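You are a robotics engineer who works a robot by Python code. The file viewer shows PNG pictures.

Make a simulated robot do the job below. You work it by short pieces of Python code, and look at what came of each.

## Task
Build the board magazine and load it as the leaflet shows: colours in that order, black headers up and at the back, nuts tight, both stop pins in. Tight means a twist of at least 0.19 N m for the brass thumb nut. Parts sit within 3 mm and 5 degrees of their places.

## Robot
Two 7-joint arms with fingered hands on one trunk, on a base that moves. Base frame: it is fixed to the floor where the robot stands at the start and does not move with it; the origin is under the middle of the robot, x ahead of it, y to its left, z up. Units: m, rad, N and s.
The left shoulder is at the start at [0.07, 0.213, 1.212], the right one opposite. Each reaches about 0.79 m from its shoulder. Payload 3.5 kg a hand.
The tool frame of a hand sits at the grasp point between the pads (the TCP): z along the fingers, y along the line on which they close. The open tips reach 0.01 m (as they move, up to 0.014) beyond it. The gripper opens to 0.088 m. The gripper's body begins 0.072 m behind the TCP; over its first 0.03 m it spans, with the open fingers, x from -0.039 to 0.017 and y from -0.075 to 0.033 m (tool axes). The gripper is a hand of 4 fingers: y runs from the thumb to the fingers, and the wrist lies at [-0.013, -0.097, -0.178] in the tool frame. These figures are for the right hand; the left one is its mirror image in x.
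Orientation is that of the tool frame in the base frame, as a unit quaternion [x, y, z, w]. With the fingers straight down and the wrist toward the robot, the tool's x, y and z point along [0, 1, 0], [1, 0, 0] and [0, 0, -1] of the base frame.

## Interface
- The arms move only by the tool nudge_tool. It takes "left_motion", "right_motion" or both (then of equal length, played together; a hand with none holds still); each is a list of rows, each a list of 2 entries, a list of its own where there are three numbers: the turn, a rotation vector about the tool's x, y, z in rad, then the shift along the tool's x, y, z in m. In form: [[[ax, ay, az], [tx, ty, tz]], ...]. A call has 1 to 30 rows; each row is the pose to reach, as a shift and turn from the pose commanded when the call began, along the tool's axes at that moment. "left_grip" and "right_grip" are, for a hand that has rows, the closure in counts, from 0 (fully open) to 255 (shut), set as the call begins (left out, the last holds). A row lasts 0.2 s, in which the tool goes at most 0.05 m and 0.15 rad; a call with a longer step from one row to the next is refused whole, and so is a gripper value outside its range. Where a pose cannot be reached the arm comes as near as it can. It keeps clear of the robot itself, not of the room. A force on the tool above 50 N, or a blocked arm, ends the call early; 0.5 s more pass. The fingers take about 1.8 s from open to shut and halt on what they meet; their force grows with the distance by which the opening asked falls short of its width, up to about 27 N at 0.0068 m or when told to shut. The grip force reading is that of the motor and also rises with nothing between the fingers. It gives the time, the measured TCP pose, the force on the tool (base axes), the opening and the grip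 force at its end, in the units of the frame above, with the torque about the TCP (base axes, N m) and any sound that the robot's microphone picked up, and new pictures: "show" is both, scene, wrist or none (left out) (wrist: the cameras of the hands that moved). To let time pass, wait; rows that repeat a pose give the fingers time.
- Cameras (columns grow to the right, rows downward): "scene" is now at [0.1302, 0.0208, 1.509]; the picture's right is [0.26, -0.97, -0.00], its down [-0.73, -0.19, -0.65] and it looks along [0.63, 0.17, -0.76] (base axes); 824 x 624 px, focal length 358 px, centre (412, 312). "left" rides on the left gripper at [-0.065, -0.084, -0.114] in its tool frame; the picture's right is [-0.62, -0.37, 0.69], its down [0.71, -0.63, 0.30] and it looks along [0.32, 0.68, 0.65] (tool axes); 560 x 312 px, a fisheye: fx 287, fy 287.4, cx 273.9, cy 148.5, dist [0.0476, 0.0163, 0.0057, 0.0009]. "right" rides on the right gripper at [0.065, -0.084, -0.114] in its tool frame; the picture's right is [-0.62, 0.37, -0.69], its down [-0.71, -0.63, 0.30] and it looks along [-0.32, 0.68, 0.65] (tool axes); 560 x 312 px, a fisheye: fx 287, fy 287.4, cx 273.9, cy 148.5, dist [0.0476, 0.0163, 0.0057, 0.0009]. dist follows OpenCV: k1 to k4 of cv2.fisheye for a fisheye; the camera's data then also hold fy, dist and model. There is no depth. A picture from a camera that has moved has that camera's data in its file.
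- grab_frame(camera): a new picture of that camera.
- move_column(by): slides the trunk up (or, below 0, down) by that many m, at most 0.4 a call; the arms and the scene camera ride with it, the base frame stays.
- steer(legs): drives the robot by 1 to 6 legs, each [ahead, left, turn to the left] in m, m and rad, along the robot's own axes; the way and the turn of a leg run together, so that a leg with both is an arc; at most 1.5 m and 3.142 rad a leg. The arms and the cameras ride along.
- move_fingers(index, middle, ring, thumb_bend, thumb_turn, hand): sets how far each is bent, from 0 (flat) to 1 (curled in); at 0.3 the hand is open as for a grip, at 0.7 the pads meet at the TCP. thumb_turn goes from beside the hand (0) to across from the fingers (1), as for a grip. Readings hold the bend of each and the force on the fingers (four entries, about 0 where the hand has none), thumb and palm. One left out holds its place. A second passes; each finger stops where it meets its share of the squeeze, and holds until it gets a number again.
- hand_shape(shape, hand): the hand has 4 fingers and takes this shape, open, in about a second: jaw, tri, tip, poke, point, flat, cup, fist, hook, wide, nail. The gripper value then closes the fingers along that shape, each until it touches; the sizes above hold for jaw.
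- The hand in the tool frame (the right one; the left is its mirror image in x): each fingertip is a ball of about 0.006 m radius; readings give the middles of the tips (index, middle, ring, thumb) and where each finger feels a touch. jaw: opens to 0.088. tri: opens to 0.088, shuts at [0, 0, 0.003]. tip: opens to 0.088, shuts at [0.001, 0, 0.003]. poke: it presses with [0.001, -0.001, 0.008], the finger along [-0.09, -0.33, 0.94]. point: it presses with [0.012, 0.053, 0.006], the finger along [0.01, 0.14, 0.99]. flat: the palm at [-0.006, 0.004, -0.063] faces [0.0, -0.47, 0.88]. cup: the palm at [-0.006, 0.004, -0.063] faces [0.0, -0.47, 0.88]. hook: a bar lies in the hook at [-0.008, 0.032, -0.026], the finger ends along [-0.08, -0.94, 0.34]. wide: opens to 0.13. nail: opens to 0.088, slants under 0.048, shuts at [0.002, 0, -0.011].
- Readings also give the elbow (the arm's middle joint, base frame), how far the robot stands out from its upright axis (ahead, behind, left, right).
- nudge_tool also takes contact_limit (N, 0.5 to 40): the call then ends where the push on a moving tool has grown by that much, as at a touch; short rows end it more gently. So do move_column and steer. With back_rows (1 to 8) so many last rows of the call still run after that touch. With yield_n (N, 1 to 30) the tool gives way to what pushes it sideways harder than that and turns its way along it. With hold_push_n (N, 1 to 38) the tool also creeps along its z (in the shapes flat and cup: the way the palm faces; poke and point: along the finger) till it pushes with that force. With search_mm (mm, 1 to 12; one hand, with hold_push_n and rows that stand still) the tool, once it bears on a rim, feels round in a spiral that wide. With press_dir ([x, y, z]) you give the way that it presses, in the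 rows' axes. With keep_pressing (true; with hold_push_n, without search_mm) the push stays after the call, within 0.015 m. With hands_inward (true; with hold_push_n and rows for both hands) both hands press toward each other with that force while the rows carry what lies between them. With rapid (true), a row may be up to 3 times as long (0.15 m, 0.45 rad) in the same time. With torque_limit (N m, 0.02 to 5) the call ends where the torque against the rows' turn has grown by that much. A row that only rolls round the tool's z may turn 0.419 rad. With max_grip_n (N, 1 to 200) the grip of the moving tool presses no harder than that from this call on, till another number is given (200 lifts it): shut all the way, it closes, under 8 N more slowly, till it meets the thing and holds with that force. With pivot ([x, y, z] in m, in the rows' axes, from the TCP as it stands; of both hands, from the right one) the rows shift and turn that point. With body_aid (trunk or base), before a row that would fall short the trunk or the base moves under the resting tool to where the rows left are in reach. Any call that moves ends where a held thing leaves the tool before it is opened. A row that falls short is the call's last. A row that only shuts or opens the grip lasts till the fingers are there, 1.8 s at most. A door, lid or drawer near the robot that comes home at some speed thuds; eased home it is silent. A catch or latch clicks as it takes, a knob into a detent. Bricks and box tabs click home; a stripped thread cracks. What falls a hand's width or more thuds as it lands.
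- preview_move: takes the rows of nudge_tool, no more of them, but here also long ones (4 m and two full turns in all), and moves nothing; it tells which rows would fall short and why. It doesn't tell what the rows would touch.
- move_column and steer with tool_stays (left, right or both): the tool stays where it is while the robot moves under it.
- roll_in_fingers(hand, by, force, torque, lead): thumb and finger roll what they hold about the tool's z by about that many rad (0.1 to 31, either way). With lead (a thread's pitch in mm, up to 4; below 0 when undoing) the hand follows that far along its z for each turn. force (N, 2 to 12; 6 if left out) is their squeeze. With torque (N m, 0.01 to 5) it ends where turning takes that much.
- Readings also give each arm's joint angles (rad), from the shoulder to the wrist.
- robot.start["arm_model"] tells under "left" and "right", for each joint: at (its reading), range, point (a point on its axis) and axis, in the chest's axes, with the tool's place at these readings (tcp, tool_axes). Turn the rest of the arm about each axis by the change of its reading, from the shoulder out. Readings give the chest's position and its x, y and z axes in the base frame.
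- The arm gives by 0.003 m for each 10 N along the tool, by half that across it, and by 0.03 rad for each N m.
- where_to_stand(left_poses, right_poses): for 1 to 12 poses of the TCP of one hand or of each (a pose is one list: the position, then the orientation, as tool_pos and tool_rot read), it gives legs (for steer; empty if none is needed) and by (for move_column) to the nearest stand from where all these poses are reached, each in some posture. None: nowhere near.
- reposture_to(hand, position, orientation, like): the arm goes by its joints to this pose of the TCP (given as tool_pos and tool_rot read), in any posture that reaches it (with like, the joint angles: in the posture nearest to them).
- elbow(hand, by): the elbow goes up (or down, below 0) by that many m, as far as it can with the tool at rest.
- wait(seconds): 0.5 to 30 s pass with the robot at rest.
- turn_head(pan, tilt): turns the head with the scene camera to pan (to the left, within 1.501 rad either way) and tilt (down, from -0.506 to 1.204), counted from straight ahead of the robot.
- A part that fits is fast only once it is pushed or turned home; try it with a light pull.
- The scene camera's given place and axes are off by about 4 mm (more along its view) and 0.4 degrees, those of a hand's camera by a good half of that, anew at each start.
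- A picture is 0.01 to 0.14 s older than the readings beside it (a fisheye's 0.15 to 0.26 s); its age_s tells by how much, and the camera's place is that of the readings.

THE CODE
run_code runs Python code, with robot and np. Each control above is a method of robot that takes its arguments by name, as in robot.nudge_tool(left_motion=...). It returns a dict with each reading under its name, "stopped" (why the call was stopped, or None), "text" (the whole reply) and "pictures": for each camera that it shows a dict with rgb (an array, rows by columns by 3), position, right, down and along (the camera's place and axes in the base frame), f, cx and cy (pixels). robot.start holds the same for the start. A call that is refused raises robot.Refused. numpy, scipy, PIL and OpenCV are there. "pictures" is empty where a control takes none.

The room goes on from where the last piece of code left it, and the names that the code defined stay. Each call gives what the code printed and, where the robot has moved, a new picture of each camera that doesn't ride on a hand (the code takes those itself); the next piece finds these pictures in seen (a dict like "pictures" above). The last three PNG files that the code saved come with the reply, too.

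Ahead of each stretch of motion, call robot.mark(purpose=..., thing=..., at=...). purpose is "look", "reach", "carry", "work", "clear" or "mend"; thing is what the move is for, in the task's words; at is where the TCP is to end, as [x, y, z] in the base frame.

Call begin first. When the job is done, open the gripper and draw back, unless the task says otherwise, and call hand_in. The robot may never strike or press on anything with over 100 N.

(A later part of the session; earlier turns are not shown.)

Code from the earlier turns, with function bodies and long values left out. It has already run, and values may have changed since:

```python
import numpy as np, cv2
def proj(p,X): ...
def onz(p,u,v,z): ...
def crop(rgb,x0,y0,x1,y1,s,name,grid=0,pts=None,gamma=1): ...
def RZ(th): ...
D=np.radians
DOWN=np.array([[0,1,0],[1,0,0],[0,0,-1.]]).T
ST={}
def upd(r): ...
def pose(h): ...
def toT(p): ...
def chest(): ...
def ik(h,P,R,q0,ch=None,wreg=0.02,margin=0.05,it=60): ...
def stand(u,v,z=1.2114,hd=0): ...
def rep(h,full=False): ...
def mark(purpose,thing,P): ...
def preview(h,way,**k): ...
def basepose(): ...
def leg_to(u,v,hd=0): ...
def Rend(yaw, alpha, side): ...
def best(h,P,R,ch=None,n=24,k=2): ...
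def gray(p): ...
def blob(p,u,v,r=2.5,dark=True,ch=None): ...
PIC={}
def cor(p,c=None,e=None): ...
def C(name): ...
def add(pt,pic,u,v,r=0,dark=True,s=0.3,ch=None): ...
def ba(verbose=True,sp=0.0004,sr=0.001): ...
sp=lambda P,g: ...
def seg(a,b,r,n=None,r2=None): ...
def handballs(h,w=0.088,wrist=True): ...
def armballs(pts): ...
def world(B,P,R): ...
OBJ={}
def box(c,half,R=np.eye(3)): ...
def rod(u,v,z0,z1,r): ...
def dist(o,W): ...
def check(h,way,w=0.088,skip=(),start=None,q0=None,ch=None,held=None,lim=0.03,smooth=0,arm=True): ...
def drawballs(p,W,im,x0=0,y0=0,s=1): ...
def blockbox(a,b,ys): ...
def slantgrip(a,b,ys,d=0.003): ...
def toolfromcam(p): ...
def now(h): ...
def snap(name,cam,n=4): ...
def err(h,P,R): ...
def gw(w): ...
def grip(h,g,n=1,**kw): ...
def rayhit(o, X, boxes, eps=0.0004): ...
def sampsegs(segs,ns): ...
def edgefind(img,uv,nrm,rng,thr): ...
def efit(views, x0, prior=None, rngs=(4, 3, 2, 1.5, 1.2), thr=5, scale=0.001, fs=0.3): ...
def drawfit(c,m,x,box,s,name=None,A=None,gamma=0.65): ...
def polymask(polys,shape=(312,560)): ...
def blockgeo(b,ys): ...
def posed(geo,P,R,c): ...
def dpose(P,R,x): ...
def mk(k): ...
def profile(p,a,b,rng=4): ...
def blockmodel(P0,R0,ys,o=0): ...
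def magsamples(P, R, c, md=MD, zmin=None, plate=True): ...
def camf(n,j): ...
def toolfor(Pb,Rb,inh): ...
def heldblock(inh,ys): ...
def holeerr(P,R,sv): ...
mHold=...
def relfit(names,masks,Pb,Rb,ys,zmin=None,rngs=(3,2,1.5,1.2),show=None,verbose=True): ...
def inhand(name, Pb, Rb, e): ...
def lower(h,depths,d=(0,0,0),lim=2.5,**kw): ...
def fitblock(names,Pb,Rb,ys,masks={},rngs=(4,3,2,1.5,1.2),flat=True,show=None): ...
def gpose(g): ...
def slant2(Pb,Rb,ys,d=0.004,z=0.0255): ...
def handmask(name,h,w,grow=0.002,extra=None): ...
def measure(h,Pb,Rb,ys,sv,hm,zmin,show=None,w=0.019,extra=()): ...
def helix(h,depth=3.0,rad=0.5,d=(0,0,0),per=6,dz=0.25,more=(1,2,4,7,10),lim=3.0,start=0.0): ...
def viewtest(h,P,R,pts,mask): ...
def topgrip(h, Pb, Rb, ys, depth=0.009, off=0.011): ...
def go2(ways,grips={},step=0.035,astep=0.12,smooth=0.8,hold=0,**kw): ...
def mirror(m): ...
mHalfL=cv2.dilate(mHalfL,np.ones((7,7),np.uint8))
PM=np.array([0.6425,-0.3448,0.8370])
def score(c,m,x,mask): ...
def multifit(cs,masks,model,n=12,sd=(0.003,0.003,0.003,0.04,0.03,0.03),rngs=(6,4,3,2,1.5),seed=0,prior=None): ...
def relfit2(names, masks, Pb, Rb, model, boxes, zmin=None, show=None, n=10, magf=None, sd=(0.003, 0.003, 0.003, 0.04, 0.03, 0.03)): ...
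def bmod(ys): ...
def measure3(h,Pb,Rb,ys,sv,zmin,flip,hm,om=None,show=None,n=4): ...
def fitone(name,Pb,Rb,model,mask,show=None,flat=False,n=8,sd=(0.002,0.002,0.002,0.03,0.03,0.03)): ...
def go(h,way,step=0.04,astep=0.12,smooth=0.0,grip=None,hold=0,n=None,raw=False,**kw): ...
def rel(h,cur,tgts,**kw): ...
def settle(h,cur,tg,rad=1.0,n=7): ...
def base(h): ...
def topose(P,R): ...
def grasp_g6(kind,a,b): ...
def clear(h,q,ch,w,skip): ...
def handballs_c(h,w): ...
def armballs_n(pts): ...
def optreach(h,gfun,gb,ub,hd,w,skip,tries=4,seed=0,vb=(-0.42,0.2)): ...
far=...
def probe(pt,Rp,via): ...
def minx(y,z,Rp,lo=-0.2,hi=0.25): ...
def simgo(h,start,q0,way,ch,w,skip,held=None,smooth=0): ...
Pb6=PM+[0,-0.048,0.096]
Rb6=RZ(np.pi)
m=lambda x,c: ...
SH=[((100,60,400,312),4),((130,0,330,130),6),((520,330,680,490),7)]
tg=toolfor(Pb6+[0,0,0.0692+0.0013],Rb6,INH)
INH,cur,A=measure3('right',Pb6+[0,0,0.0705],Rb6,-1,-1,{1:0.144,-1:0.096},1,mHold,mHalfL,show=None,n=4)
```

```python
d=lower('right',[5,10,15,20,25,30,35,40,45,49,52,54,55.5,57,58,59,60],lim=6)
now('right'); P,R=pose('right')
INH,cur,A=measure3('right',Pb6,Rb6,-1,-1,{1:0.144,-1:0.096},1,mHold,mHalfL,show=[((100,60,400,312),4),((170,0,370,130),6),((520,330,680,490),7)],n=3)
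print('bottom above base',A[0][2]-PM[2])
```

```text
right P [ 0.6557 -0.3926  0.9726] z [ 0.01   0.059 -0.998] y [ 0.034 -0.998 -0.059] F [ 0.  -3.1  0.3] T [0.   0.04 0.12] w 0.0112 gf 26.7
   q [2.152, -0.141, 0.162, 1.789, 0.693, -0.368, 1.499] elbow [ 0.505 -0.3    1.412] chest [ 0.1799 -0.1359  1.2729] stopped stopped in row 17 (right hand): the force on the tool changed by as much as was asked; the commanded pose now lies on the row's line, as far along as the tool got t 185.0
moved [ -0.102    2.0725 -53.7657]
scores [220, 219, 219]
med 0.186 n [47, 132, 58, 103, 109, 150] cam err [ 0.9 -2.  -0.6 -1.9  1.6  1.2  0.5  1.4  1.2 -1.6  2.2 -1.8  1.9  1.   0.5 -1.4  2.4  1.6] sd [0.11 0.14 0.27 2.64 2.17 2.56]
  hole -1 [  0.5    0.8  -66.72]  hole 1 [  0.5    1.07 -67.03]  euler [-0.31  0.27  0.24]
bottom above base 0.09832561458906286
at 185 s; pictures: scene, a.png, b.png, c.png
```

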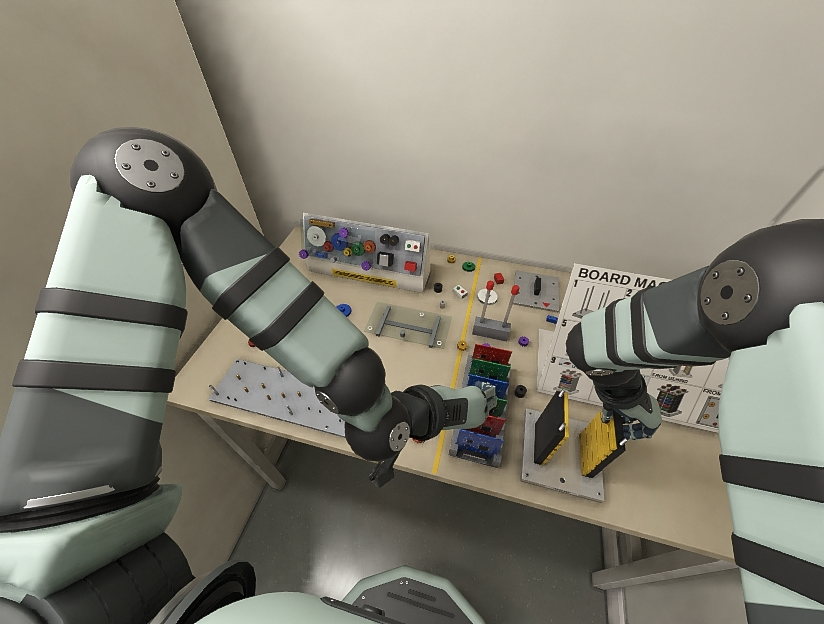

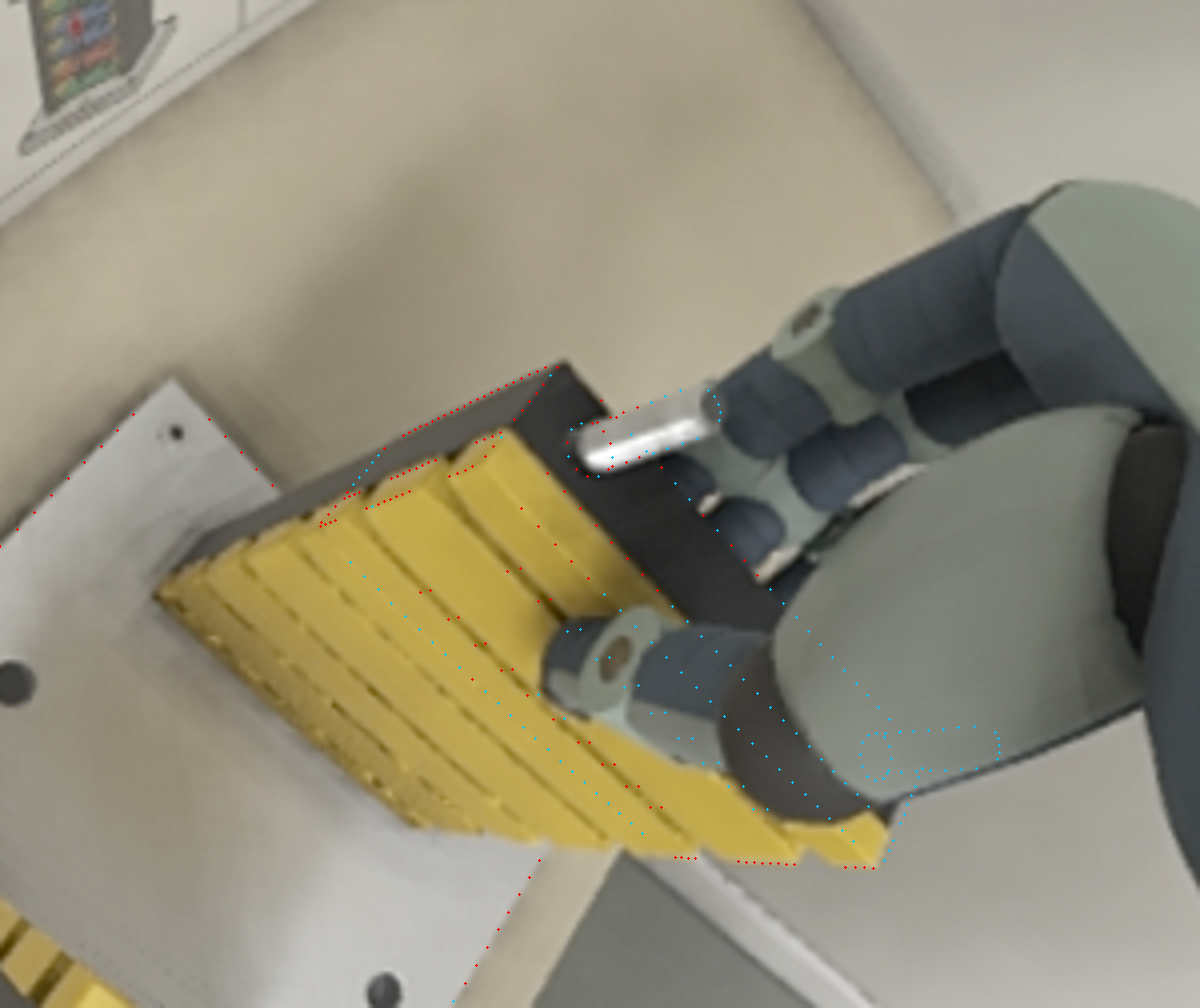

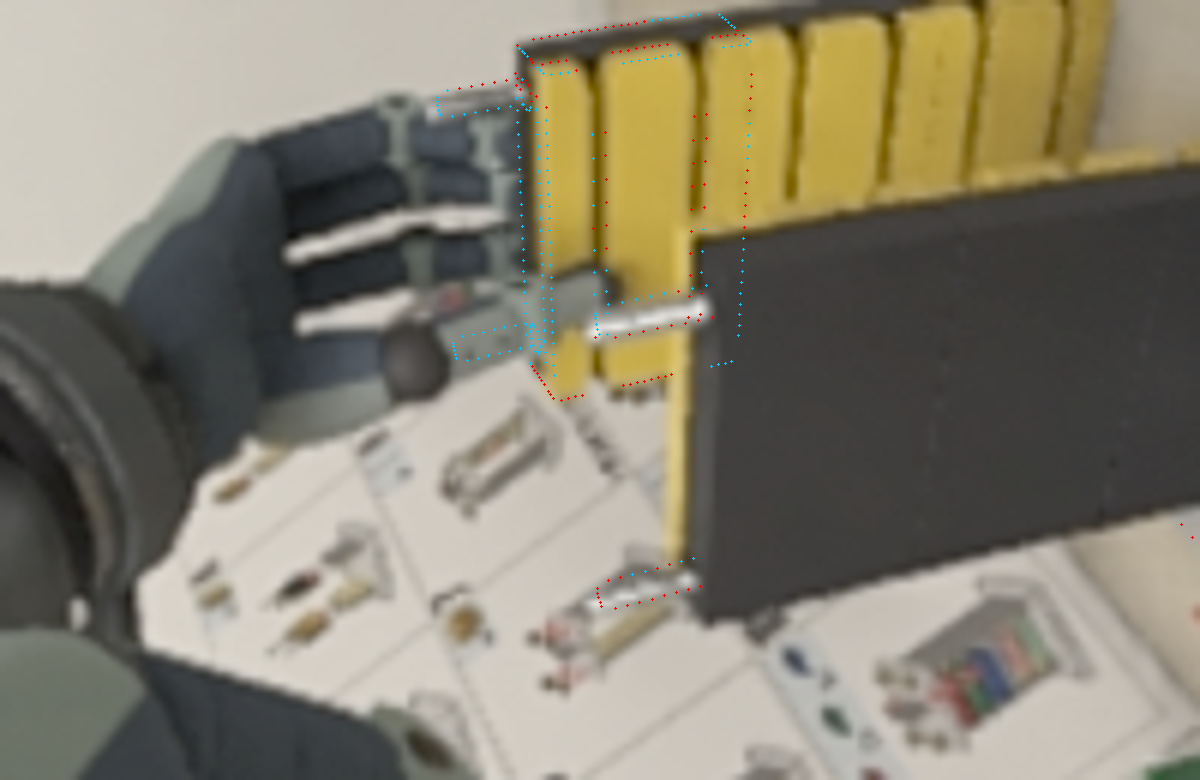

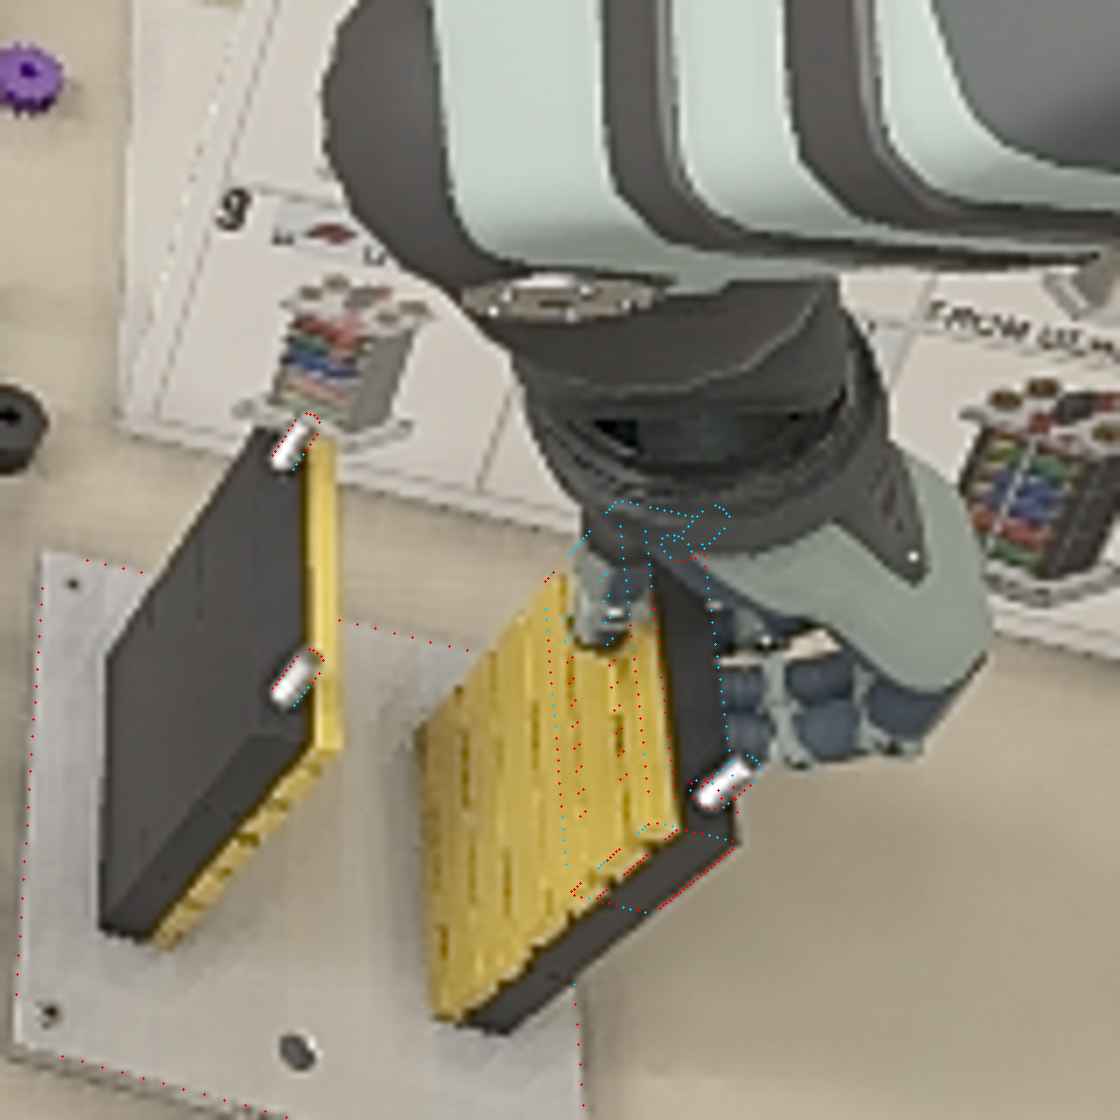

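```python
OBJ['colR']=box([0.6425,-0.39,0.909],[0.042,0.01,0.072])
N4=np.array([1.019,-0.430,0.830])
def scan(h,P,R,ub,vb,cz,hd,w,skip,seeds=10):
    ch=stand(ub,vb,cz,hd); rs=np.random.RandomState(0); out=[]
    for k in range(seeds):
        q,ep,er,pts=ik(h,P,R,np.array([1.8,0.2,0,1.0,0,0,0])+rs.randn(7)*[.3,.3,.9,.2,.7,.5,.8],ch,it=40)
        if ep+0.2*er<0.001:
            d=clear(h,q,ch,w,skip)[0]; ks=[k for k in OBJ if k not in skip]; out.append((round(d.min(),3),ks[d.argmin()],q.round(2),pts[3].round(2)))
    out.sort(key=lambda a:-a[0]); return out
sk=[k for k in far if k not in('topplate',)]
for hd in(0,-0.25,-0.45):
  for vb in(-0.15,-0.25,-0.35):
    for yaw in(-70,-90,-110):
        o=scan('left',N4,RZ(D(yaw))@DOWN,0.515,vb,1.25,hd,0.036,sk,6)
        if o: print(hd,vb,yaw,o[0],len(o))
```

```text
0 -0.25 -70 (np.float64(-0.009), 'leaflet', array([ 1.28, -0.27,  1.14,  0.71,  0.48, -0.15, -1.66]), array([ 0.84, -0.14,  1.16])) 6
0 -0.35 -70 (np.float64(0.001), 'leaflet', array([ 1.35,  0.1 ,  1.14,  1.16,  0.42, -0.05, -1.68]), array([ 0.87, -0.13,  1.17])) 6
0 -0.35 -90 (np.float64(0.009), 'leaflet', array([ 1.36, -0.  ,  1.05,  0.93,  0.43, -0.43, -1.95]), array([ 0.87, -0.16,  1.18])) 6
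0 -0.35 -110 (np.float64(-0.001), 'leaflet', array([ 1.3 , -0.26,  0.22,  0.42, -0.59, -0.89, -1.25]), array([ 0.85, -0.22,  1.15])) 5
-0.25 -0.15 -70 (np.float64(-0.003), 'leaflet', array([ 1.25, -0.28,  1.17,  0.53,  0.5 , -0.13, -1.57]), array([ 0.86, -0.13,  1.15])) 6
-0.25 -0.25 -70 (np.float64(0.018), 'leaflet', array([ 1.33,  0.16,  1.17,  1.18,  0.44,  0.09, -1.54]), array([ 0.91, -0.11,  1.17])) 6
-0.25 -0.25 -90 (np.float64(0.032), 'leaflet', array([ 1.35,  0.1 ,  1.11,  0.99,  0.43, -0.27, -1.82]), array([ 0.91, -0.13,  1.17])) 6
-0.25 -0.25 -110 (np.float64(0.03), 'leaflet', array([ 1.4 , -0.19,  0.18,  0.6 , -0.57, -0.67, -1.13]), array([ 0.89, -0.19,  1.17])) 6
-0.25 -0.35 -70 (np.float64(0.02), 'leaflet', array([ 1.37,  0.48,  1.12,  1.48,  0.37,  0.12, -1.62]), array([ 0.92, -0.12,  1.18])) 6
-0.25 -0.35 -90 (np.float64(0.036), 'leaflet', array([ 1.4 ,  0.42,  1.07,  1.32,  0.37, -0.22, -1.89]), array([ 0.92, -0.13,  1.19])) 6
-0.25 -0.35 -110 (np.float64(0.042), 'leaflet', array([ 1.43,  0.3 ,  0.98,  1.1 ,  0.41, -0.56, -2.15]), array([ 0.92, -0.17,  1.19])) 6
-0.45 -0.15 -70 (np.float64(0.022), 'leaflet', array([ 1.31,  0.13,  1.21,  1.02,  0.47,  0.11, -1.45]), array([ 0.93, -0.1 ,  1.17])) 6
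-0.45 -0.15 -90 (np.float64(0.036), 'leaflet', array([ 1.32,  0.07,  1.14,  0.83,  0.43, -0.25, -1.73]), array([ 0.92, -0.12,  1.17])) 6
-0.45 -0.15 -110 (np.float64(0.038), 'leaflet', array([ 1.26, -0.16,  0.3 ,  0.32, -0.43, -0.79, -1.1 ]), array([ 0.88, -0.15,  1.14])) 6
-0.45 -0.25 -70 (np.float64(0.031), 'leaflet', array([ 1.35,  0.47,  1.16,  1.44,  0.39,  0.22, -1.49]), array([ 0.96, -0.1 ,  1.18])) 6
-0.45 -0.25 -90 (np.float64(0.051), 'leaflet', array([ 1.38,  0.43,  1.11,  1.3 ,  0.37, -0.12, -1.77]), array([ 0.96, -0.11,  1.19])) 6
-0.45 -0.25 -110 (np.float64(0.058), 'leaflet', array([ 1.4 ,  0.33,  1.03,  1.08,  0.4 , -0.47, -2.03]), array([ 0.95, -0.14,  1.19])) 6
-0.45 -0.35 -70 (np.float64(0.03), 'leaflet', array([ 1.37,  0.78,  1.1 ,  1.68,  0.31,  0.22, -1.62]), array([ 0.95, -0.11,  1.19])) 6
-0.45 -0.35 -90 (np.float64(0.05), 'leaflet', array([ 1.41,  0.73,  1.04,  1.54,  0.32, -0.11, -1.88]), array([ 0.95, -0.13,  1.2 ])) 6
-0.45 -0.35 -110 (np.float64(0.06), 'topplate', array([ 1.63,  0.48,  0.52,  1.39, -0.07, -0.45, -1.83]), array([ 0.96, -0.19,  1.24])) 6
at 185 s; pictures: none, as the robot has not moved
```

```python
def carry(P,R,a,b):
    # pose P,R at stand a=(u,v,hd) -> the same arm pose at stand b
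    T=RZ(b[2]-a[2]); return np.r_[b[0],b[1],0]+T@(P-np.r_[a[0],a[1],0]),T@R
W0=(*chest()[0][:2],basepose()[1]); qL=ST['left_joint angles']; qR=ST['right_joint angles']
PLT=np.array([1.100,-0.277,0.848])
for A_ in((0.51,-0.27,-0.3),(0.51,-0.25,-0.38),(0.50,-0.27,-0.38),(0.51,-0.3,-0.3)):
  for yaw in(-90,-100,-110):
    Rn=RZ(D(yaw))@DOWN; hv=N4+[0.01,0,0.32]
    tv=carry(hv,Rn,A_,W0)
    q,me,mm,res,_=simgo('left',pose('left'),qL,[tv],chest(),0.04,[])
    q2,me2,mm2,res2,pts=simgo('left',(hv,Rn),q,[(N4+[0.005,0,0.06],Rn),(N4,Rn)],stand(A_[0],A_[1],1.272,A_[2]),0.04,['n4','table'])
    print(A_,yaw,me,mm,q.round(2),'|',me2,mm2,q2.round(2),{k:v[0::2] for k,v in res2.items() if v[0]<0.05})
for B_ in((0.51,-0.08,0),(0.51,-0.03,0),(0.51,-0.08,0.15),(0.48,-0.08,0.25)):
  for al in(0,10):
    Rp=Rend(0,D(al),-1); hv=PLT+[0,0,0.30]; tv=carry(hv,Rp,B_,W0); P,R=pose('right')
    q,me,mm,res,_=simgo('right',(P,R),qR,[(P+[0,0,0.07],R),tv],chest(),0.045,[])
    q2,me2,mm2,res2,pts=simgo('right',(hv,Rp),q,[(PLT,Rp)],stand(B_[0],B_[1],1.272,B_[2]),0.045,['topplate','handle','table'])
    print(B_,al,me,mm,q.round(2),'|',me2,mm2,q2.round(2),{k:v[0::2] for k,v in res2.items() if v[0]<0.06},carry(hv,Rp,B_,(0.51,-0.27,-0.3))[0])
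```

```text
(0.51, -0.27, -0.3) -90 0.0001 0.12 [ 2.15  0.3   0.94  1.44  0.43 -0.58 -1.32] | 0.0001 0.54 [ 1.43  0.14  0.77  1.07  0.1  -0.29 -1.57] {'leaflet': (0.017, [-0.07, -0.09, -0.12])}
(0.51, -0.27, -0.3) -100 0.0001 0.12 [ 2.13  0.27  0.92  1.35  0.39 -0.74 -1.46] | 0.0001 0.51 [ 1.41  0.1   0.76  0.95  0.1  -0.47 -1.71] {'leaflet': (0.034, [-0.07, -0.09, -0.12]), 'bar': (0.046, [-0.0, -0.03, 0.0])}
(0.51, -0.27, -0.3) -110 0.0002 0.12 [ 2.1   0.22  0.9   1.24  0.37 -0.9  -1.61] | 0.0001 0.45 [ 1.38  0.05  0.74  0.81  0.11 -0.67 -1.84] {'leaflet': (0.032, 'arm14'), 'bar': (0.042, [-0.0, -0.03, -0.0]), 'leaffoot': (0.047, [-0.01, 0.03, -0.01])}
(0.51, -0.25, -0.38) -90 0.0001 0.11 [ 2.17  0.36  0.92  1.48  0.44 -0.55 -1.29] | 0.0 0.6 [ 1.44  0.2   0.76  1.12  0.09 -0.24 -1.54] {'leaflet': (0.017, [-0.07, -0.09, -0.12])}
(0.51, -0.25, -0.38) -100 0.0001 0.12 [ 2.15  0.33  0.9   1.39  0.4  -0.7  -1.44] | 0.0001 0.57 [ 1.42  0.17  0.76  1.01  0.09 -0.42 -1.68] {'leaflet': (0.034, [-0.07, -0.09, -0.12]), 'bar': (0.046, [-0.0, -0.03, 0.0])}
(0.51, -0.25, -0.38) -110 0.0002 0.12 [ 2.12  0.29  0.88  1.29  0.38 -0.86 -1.58] | 0.0001 0.52 [ 1.39  0.12  0.75  0.87  0.1  -0.61 -1.81] {'leaflet': (0.041, 'arm14'), 'bar': (0.042, [-0.0, -0.03, -0.0]), 'leaffoot': (0.047, [-0.01, 0.03, -0.01])}
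(0.5, -0.27, -0.38) -90 0.0001 0.11 [ 2.18  0.4   0.89  1.49  0.43 -0.57 -1.32] | 0.0 0.65 [ 1.45  0.25  0.76  1.14  0.08 -0.27 -1.57] {'leaflet': (0.017, [-0.07, -0.09, -0.12])}
(0.5, -0.27, -0.38) -100 0.0001 0.11 [ 2.16  0.38  0.88  1.4   0.4  -0.72 -1.47] | 0.0001 0.62 [ 1.43  0.22  0.76  1.03  0.08 -0.44 -1.71] {'leaflet': (0.034, [-0.07, -0.09, -0.12]), 'bar': (0.046, [-0.0, -0.03, 0.0])}
(0.5, -0.27, -0.38) -110 0.0002 0.12 [ 2.13  0.33  0.86  1.3   0.37 -0.88 -1.61] | 0.0001 0.57 [ 1.4   0.17  0.74  0.89  0.09 -0.63 -1.84] {'leaflet': (0.038, 'arm14'), 'bar': (0.042, [-0.0, -0.03, -0.0]), 'leaffoot': (0.047, [-0.01, 0.03, -0.01])}
(0.51, -0.3, -0.3) -90 0.0001 0.11 [ 2.19  0.39  0.91  1.52  0.42 -0.58 -1.34] | 0.0 0.63 [ 1.46  0.23  0.75  1.17  0.08 -0.27 -1.61] {'leaflet': (0.017, [-0.07, -0.09, -0.12])}
(0.51, -0.3, -0.3) -100 0.0001 0.11 [ 2.16  0.35  0.9   1.43  0.39 -0.73 -1.49] | 0.0001 0.59 [ 1.44  0.19  0.75  1.07  0.09 -0.44 -1.74] {'leaflet': (0.034, [-0.07, -0.09, -0.12]), 'bar': (0.046, [-0.0, -0.03, 0.0])}
(0.51, -0.3, -0.3) -110 0.0001 0.11 [ 2.14  0.31  0.88  1.33  0.37 -0.89 -1.63] | 0.0001 0.54 [ 1.42  0.14  0.74  0.94  0.1  -0.62 -1.88] {'leaflet': (0.038, 'arm14'), 'bar': (0.042, [-0.0, -0.03, -0.0]), 'leaffoot': (0.047, [-0.01, 0.03, -0.01])}
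(0.51, -0.08, 0) 0 0.0058 0.05 [ 2.01 -0.35  0.06  0.73  1.4  -1.05  0.59] | 0.0024 0.05 [ 1.22 -0.33 -0.45  0.3   0.65 -1.12  1.43] {'wallB': (0.016, [0.07, -0.09, -0.12]), 'pinL': (0.042, 'arm14'), 'pinR': (0.041, 'arm14')} [ 1.0154 -0.6326  1.148 ]
(0.51, -0.08, 0) 10 0.0002 0.05 [ 2.29 -0.35  0.09  1.24  0.86 -0.88  1.24] | 0.0002 0.05 [ 1.43 -0.35 -0.1   0.72  0.8  -0.64  1.47] {'wallB': (0.038, [0.07, -0.09, -0.12]), 'pinL': (0.049, 'arm16')} [ 1.0154 -0.6326  1.148 ]
(0.51, -0.03, 0) 0 0.0002 0.07 [ 2.19 -0.33 -0.14  1.1   0.76 -1.07  1.07] | 0.0002 0.08 [ 1.35 -0.27 -0.3   0.54  0.66 -0.91  1.37] {'wallB': (0.016, [0.07, -0.09, -0.12]), 'pinL': (0.057, 'arm15')} [ 1.0007 -0.6803  1.148 ]
(0.51, -0.03, 0) 10 0.0001 0.13 [ 2.31 -0.27  0.03  1.32  0.77 -0.8   1.24] | 0.0002 0.14 [ 1.49 -0.26 -0.08  0.86  0.72 -0.53  1.48] {'wallB': (0.038, [0.07, -0.09, -0.12]), 'pinL': (0.058, 'arm16')} [ 1.0007 -0.6803  1.148 ]
(0.51, -0.08, 0.15) 0 0.0001 0.14 [ 2.27 -0.26 -0.09  1.27  0.81 -1.03  1.14] | 0.0002 0.15 [ 1.48 -0.2  -0.12  0.82  0.73 -0.76  1.43] {'wallB': (0.016, [0.07, -0.09, -0.12])} [ 0.9556 -0.704   1.148 ]
(0.51, -0.08, 0.15) 10 0.0001 0.19 [ 2.38 -0.21  0.04  1.47  0.81 -0.78  1.33] | 0.0001 0.2 [ 1.57 -0.19 -0.01  1.05  0.74 -0.47  1.6 ] {'wallB': (0.038, [0.07, -0.09, -0.12])} [ 0.9556 -0.704   1.148 ]
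(0.48, -0.08, 0.25) 0 0.0002 0.24 [ 2.22 -0.17 -0.19  1.22  0.8  -1.04  1.11] | 0.0002 0.25 [ 1.45 -0.08 -0.16  0.75  0.69 -0.81  1.42] {'wallB': (0.016, [0.07, -0.09, -0.12])} [ 0.9356 -0.762   1.148 ]
(0.48, -0.08, 0.25) 10 0.0001 0.26 [ 2.34 -0.12 -0.06  1.42  0.81 -0.78  1.3 ] | 0.0001 0.29 [ 1.55 -0.07 -0.05  1.    0.72 -0.5   1.58] {'wallB': (0.038, [0.07, -0.09, -0.12])} [ 0.9356 -0.762   1.148 ]
at 185 s; pictures: none, as the robot has not moved
```

```python
A_=(0.51,-0.275,-0.31); B_=(0.51,-0.04,0.0)
Rn=RZ(D(-103))@DOWN; hvL=N4+[0.01,0,0.32]; tvL=carry(hvL,Rn,A_,W0)
Rp=Rend(0,D(15),-1); tvR=(np.r_[W0[0]+0.56,W0[1]-0.18,1.15],Rp)
P,R=pose('right'); mark('clear','sixth guide block',P+[0,0,0.06])
grip('right',gw(0.042)); rep('right')
snap('L60','left',4); crop(PIC['L60']['rgb'],170,0,420,150,5,'a.png',gamma=0.7)
r=upd(robot.hand_shape(shape='tip',hand='left')); print(ST['left_fingertips'],ST['left_bend'],ST['left_gripper_width'])
P,R=pose('right'); wR=[(P+[0,0,0.07],R),tvR]
print(simgo('right',(P,R),ST['right_joint angles'],wR,chest(),0.042,[])[:4])
print(preview('right',wR)); print(preview('left',[tvL]))
snap('L61','left',3); crop(PIC['L61']['rgb'],0,0,560,312,2,'b.png',gamma=0.7)
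```

```text
right P [ 0.6559 -0.3893  0.9726] z [ 0.01   0.059 -0.998] y [ 0.032 -0.998 -0.059] F [-0.6  0.7  0.4] T [0.   0.01 0.01] w 0.0413 gf 0.1
   q [2.15, -0.143, 0.164, 1.785, 0.693, -0.37, 1.503] elbow [ 0.507 -0.303  1.413] chest [ 0.18   -0.1346  1.2727] stopped None t 186.5
[[-0.0002, 0.049, 0.0021], [0.0084, -0.0038, -0.0363], [0.0212, -0.0058, -0.0422], [0.0002, -0.0501, 0.0011]] [0.31, 0.9, 0.93, 0.34, 0.98] 0.0768
(array([ 2.4381, -0.3435,  0.22  ,  1.5088,  0.8217, -0.7271,  1.4451]), np.float64(0.0), np.float64(0.06), {'rodFL': (0.069, 0.08, [0.0, -0.03, -0.01]), 'rodFR': (0.024, 0.08, [-0.02, 0.03, 0.0]), 'rodBL': (0.058, 0.08, [0.0, -0.03, -0.02]), 'rodBR': (0.017, 0.08, [0.0, 0.03, 0.0]), 'colL': (0.047, 0.08, [0.0, -0.03, 0.0]), 'colR': (0.01, 0.08, [0.0, 0.03, 0.0])})
every row is in reach
right fingertips at the last pose, as now bent (base frame): [[0.817, -0.066, 1.147], [0.805, -0.07, 1.144], [0.791, -0.077, 1.143], [0.793, -0.016, 1.148]]
every row is in reach
left fingertips at the last pose, as now bent (base frame): [[0.74, 0.088, 1.148], [0.725, 0.139, 1.188], [0.736, 0.148, 1.196], [0.698, 0.178, 1.149]]
at 188 s; pictures: scene, a.png, b.png
```

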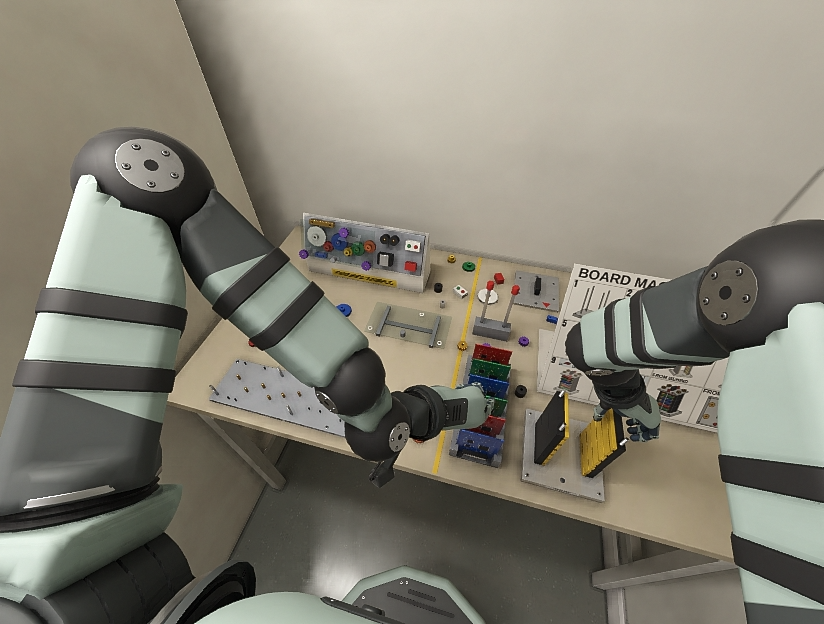

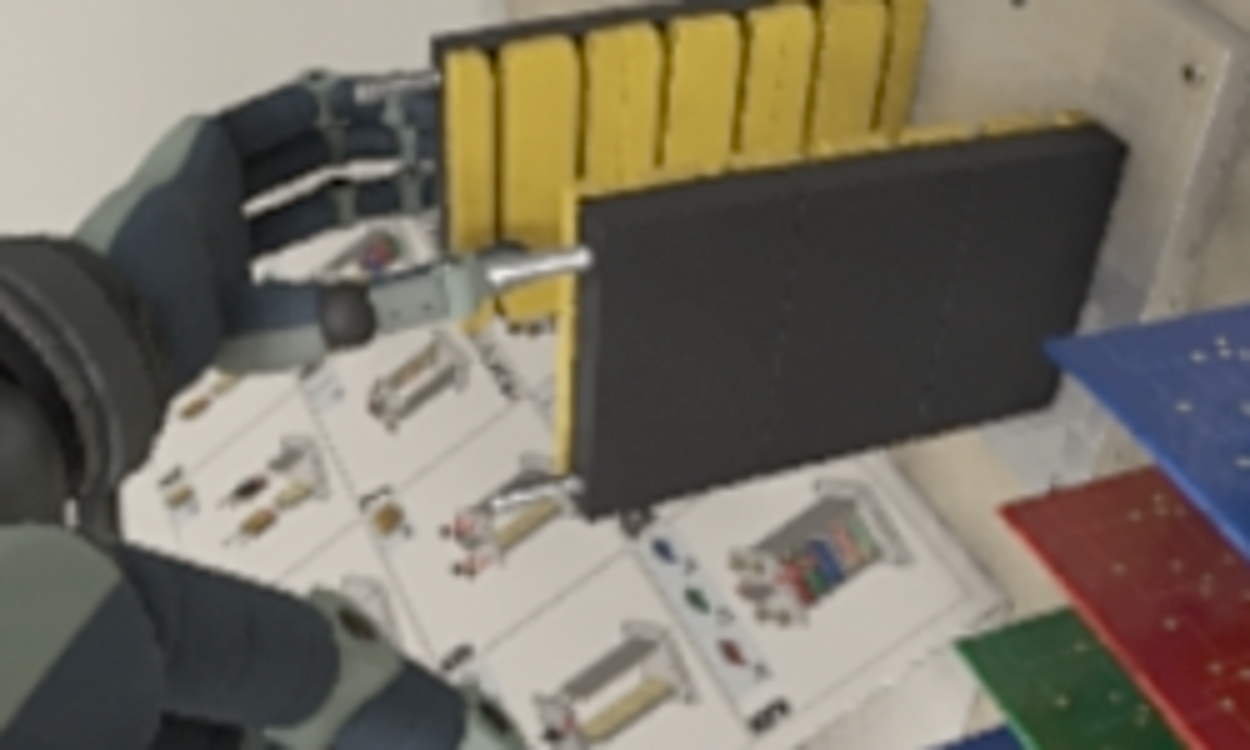

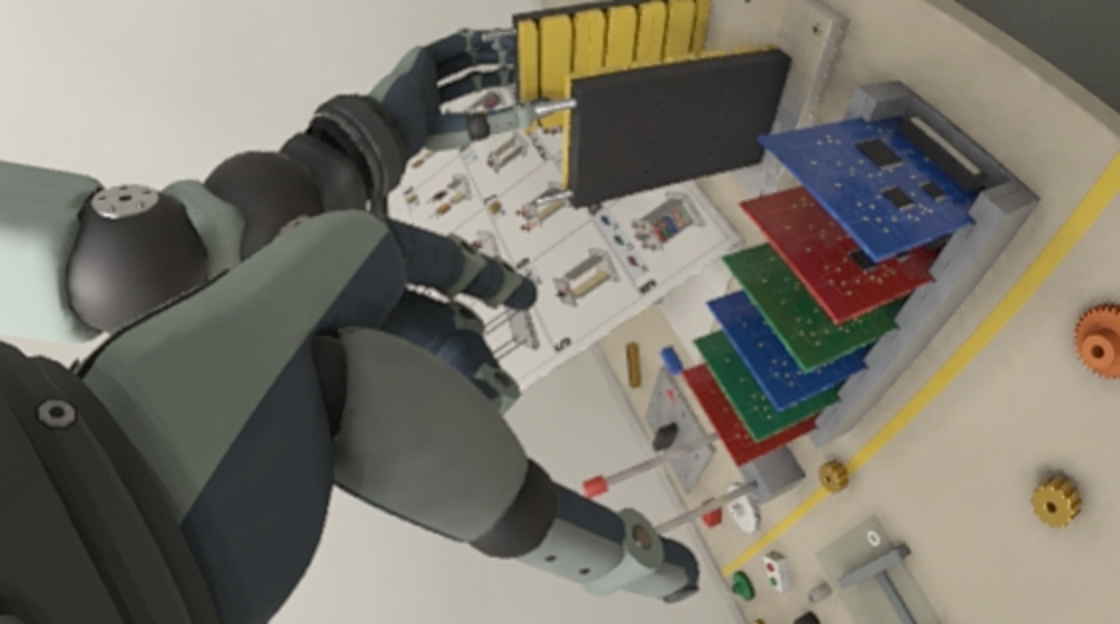

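```python
P,R=pose('right'); Pl,Rl=pose('left')
mark('reach','brass nut behind the leaflet',N4)
go2({'right':wR,'left':[tvL]},{'left':gw(0.042)},step=0.035,astep=0.12); rep('right'); rep('left'); print(ST['left_fingertips'])
assert pose('right')[0][2]>1.135 and pose('left')[0][2]>1.135
leg=leg_to(*A_); print(leg)
# sweep check along the arc
p0,h0=basepose(); worst={}
for t in np.linspace(0,1,15):
    th=leg[2]*t; V=np.array([[np.sin(th),-(1-np.cos(th))],[1-np.cos(th),np.sin(th)]])/leg[2]; pb=p0+RZ(h0)[:2,:2]@V@leg[:2]; ch=stand(*pb,1.272,h0+th)
    for h in('left','right'):
        d=clear(h,ST[h+'_joint angles'],ch,0.045,[])[0]
        for k,x in zip(OBJ,d): worst[k]=min(worst.get(k,1),x)
print({k:round(v,3) for k,v in worst.items() if v<0.12})
```

```text
right P [ 0.7407 -0.3144  1.146 ] z [ 0.262  0.002 -0.965] y [ 0.002 -1.    -0.001] F [0.  0.9 0.5] T [0.04 0.02 0.01] w 0.0416 gf 0.0
   q [2.409, -0.258, 0.347, 1.499, 1.0, -0.648, 1.367] elbow [ 0.457 -0.262  1.464] chest [ 0.1805 -0.1343  1.273 ] stopped None t 190.4
left P [ 0.721  -0.1231  1.1466] z [ 0.001  0.008 -1.   ] y [ 0.089 -0.996 -0.008] F [-0.  -0.4  0.5] T [ 0.01 -0.03 -0.01] w 0.0423 gf 0.1
   q [2.143, 0.283, 0.897, 1.374, 0.367, -0.754, -1.485] elbow [0.498 0.141 1.416] chest [ 0.1805 -0.1343  1.273 ] stopped None t 190.4
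[[-0.001, 0.0267, 0.0029], [0.0076, -0.0037, -0.0401], [0.0204, -0.0062, -0.0456], [0.0011, -0.0275, 0.0024]]
[0.35488891631598846, -0.091528952172747, -0.3134434910971454]
{'wallR': np.float64(0.078), 'wallB': np.float64(0.1), 'leaflet': np.float64(0.044)}
at 190 s; pictures: scene
```

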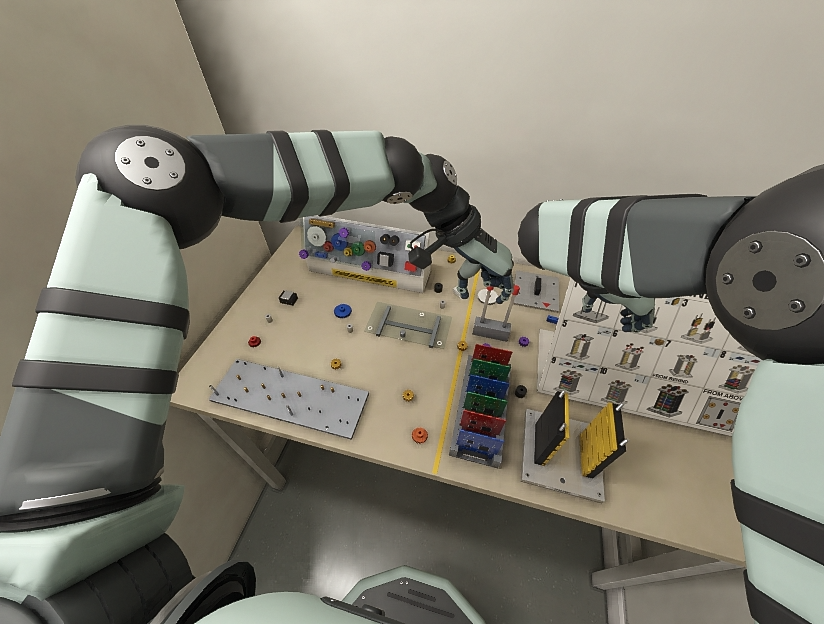

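```python
t0=ST['time']; r=upd(robot.steer(legs=[leg])); print(r['stopped'],basepose(),ST['time']-t0); rep('right'); rep('left')
snap('L62','left',4); snap('R62','right',4); snap('S62','scene',4)
c=C('L62'); crop(c['rgb'],0,0,560,312,3,'a.png',grid=20,gamma=0.7,pts=proj(c,np.array([[1.0173,-0.4289,0.8365]]))); crop(PIC['R62']['rgb'],0,0,560,312,2,'b.png',gamma=0.7)
```

```text
None (array([ 0.5171, -0.2803]), np.float64(-0.3105565089028546)) 4.199999999999989
right P [ 0.9968 -0.6235  1.1462] z [ 0.246 -0.078 -0.966] y [-0.305 -0.952 -0.   ] F [ 0.2 -0.4  0.7] T [0.02 0.06 0.03] w 0.0416 gf 0.1
   q [2.379, -0.209, 0.426, 1.471, 1.115, -0.602, 1.306] elbow [ 0.745 -0.5    1.46 ] chest [ 0.5198 -0.2795  1.2716] stopped None t 194.6
left P [ 1.0361 -0.4352  1.1456] z [ 0.002  0.008 -1.   ] y [-0.223 -0.975 -0.008] F [-0.5  0.9  0.5] T [ 0.    0.   -0.01] w 0.0426 gf 0.0
   q [2.145, 0.283, 0.897, 1.374, 0.368, -0.757, -1.485] elbow [ 0.905 -0.116  1.416] chest [ 0.5198 -0.2795  1.2716] stopped None t 194.6
at 195 s; pictures: scene, a.png, b.png
```

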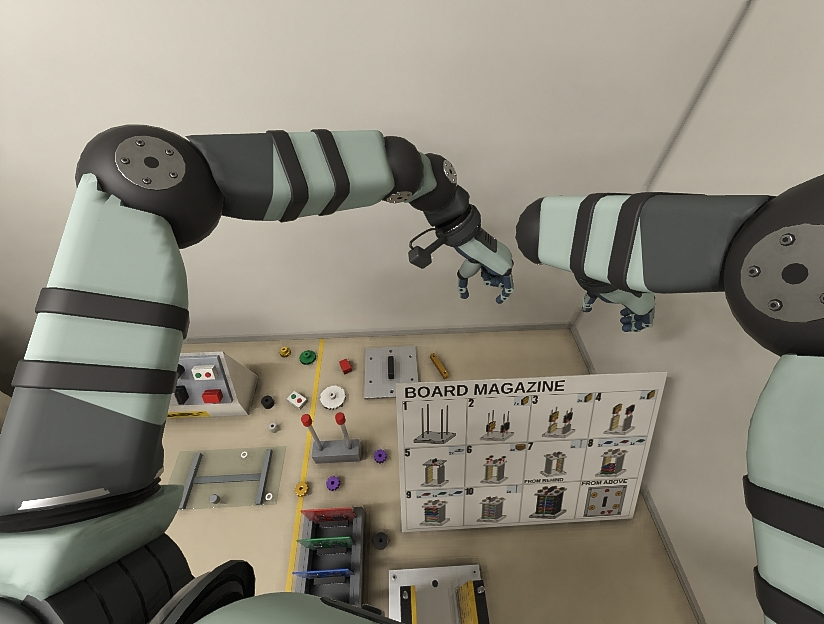

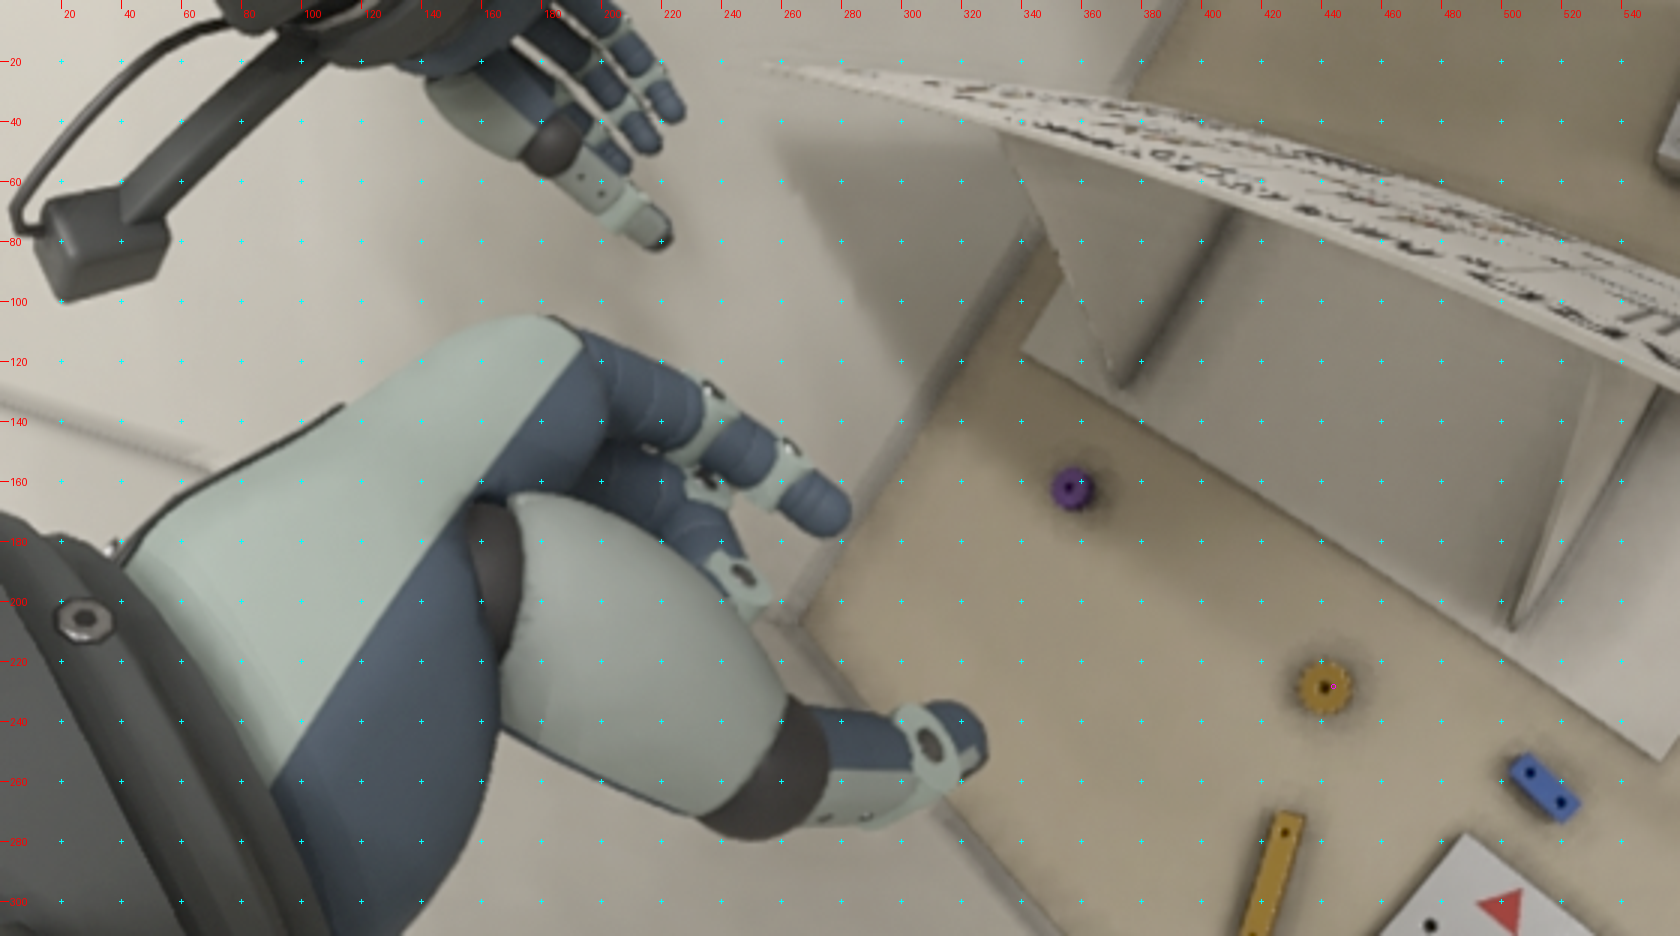

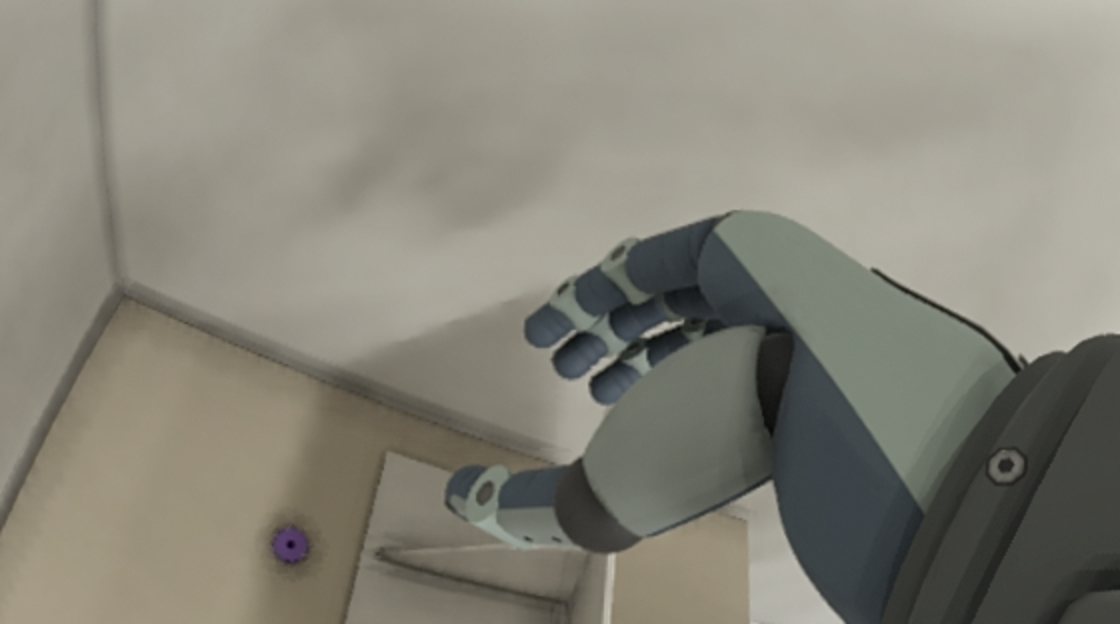

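```python
u,v=blob(PIC['L62'],441.5,228.5,2.5); n4=onz(C('L62'),u,v,0.8365); print(u,v,n4); uv62=(u,v)
N4=np.r_[n4[:2],0.832]; OBJ['n4']=rod(*n4[:2],0.822,0.8365,0.012)
way=[(N4+[0.012,0,0.14],Rn),(N4+[0.002,0,0.045],Rn)]
print(simgo('left',pose('left'),ST['left_joint angles'],way+[(N4,Rn)],chest(),0.042,['n4','table'])[:4]); print(preview('left',way+[(N4,Rn)]))
go('left',way,step=0.035,smooth=0.8,raw=True); rep('left'); now('left')
snap('L63','left',5); c=C('L63'); pp=proj(c,n4); print(pp)
crop(c['rgb'],250,130,450,290,7,'a.png',grid=10,gamma=0.7,pts=[pp])
print(simgo('left',pose('left'),ST['left_joint angles'],[(N4,Rn)],chest(),0.042,['n4','table'])[:4])
```

```text
441.27304180128027 228.81100403863405 [ 1.0202 -0.4318  0.8365]
(array([ 1.4433,  0.1405,  0.7424,  1.0311,  0.0872, -0.4712, -1.7399]), np.float64(0.0001), np.float64(0.54), {'leaflet': (0.043, 1.0, 'arm14'), 'bar': (0.044, 1.0, [-0.0, -0.03, 0.0]), 'leaffoot': (0.052, 1.0, [-0.01, 0.03, -0.0]), 'topplate': (0.059, 1.0, [-0.0, -0.03, -0.01]), 'blue': (0.059, 1.0, [-0.0, -0.03, -0.01])})
every row is in reach
left fingertips at the last pose, as now bent (base frame): [[1.107, -0.076, 0.828], [1.112, -0.045, 0.871], [1.125, -0.041, 0.877], [1.101, -0.022, 0.829]]
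left P [ 1.0225 -0.4272  0.8762] z [ 0.004  0.007 -1.   ] y [-0.223 -0.975 -0.008] F [-0.   0.2  0.9] T [-0.   -0.01  0.04] w 0.0426 gf 0.1
   q [1.587, 0.195, 0.74, 1.208, 0.117, -0.433, -1.695] elbow [ 0.936 -0.148  1.256] chest [ 0.5191 -0.2784  1.2718] stopped None t 196.8
[326.4426 208.3867]
(array([ 1.4435,  0.1322,  0.7292,  1.0222,  0.0734, -0.4762, -1.7265]), np.float64(0.0001), np.float64(0.53), {'leaflet': (0.043, 1.0, 'arm14'), 'leaffoot': (0.052, 1.0, [-0.01, 0.03, -0.0]), 'topplate': (0.059, 1.0, [-0.0, -0.03, -0.01]), 'bar': (0.044, 1.0, [-0.0, -0.03, 0.0]), 'blue': (0.059, 1.0, [-0.0, -0.03, -0.01])})
at 197 s; pictures: scene, a.png
```

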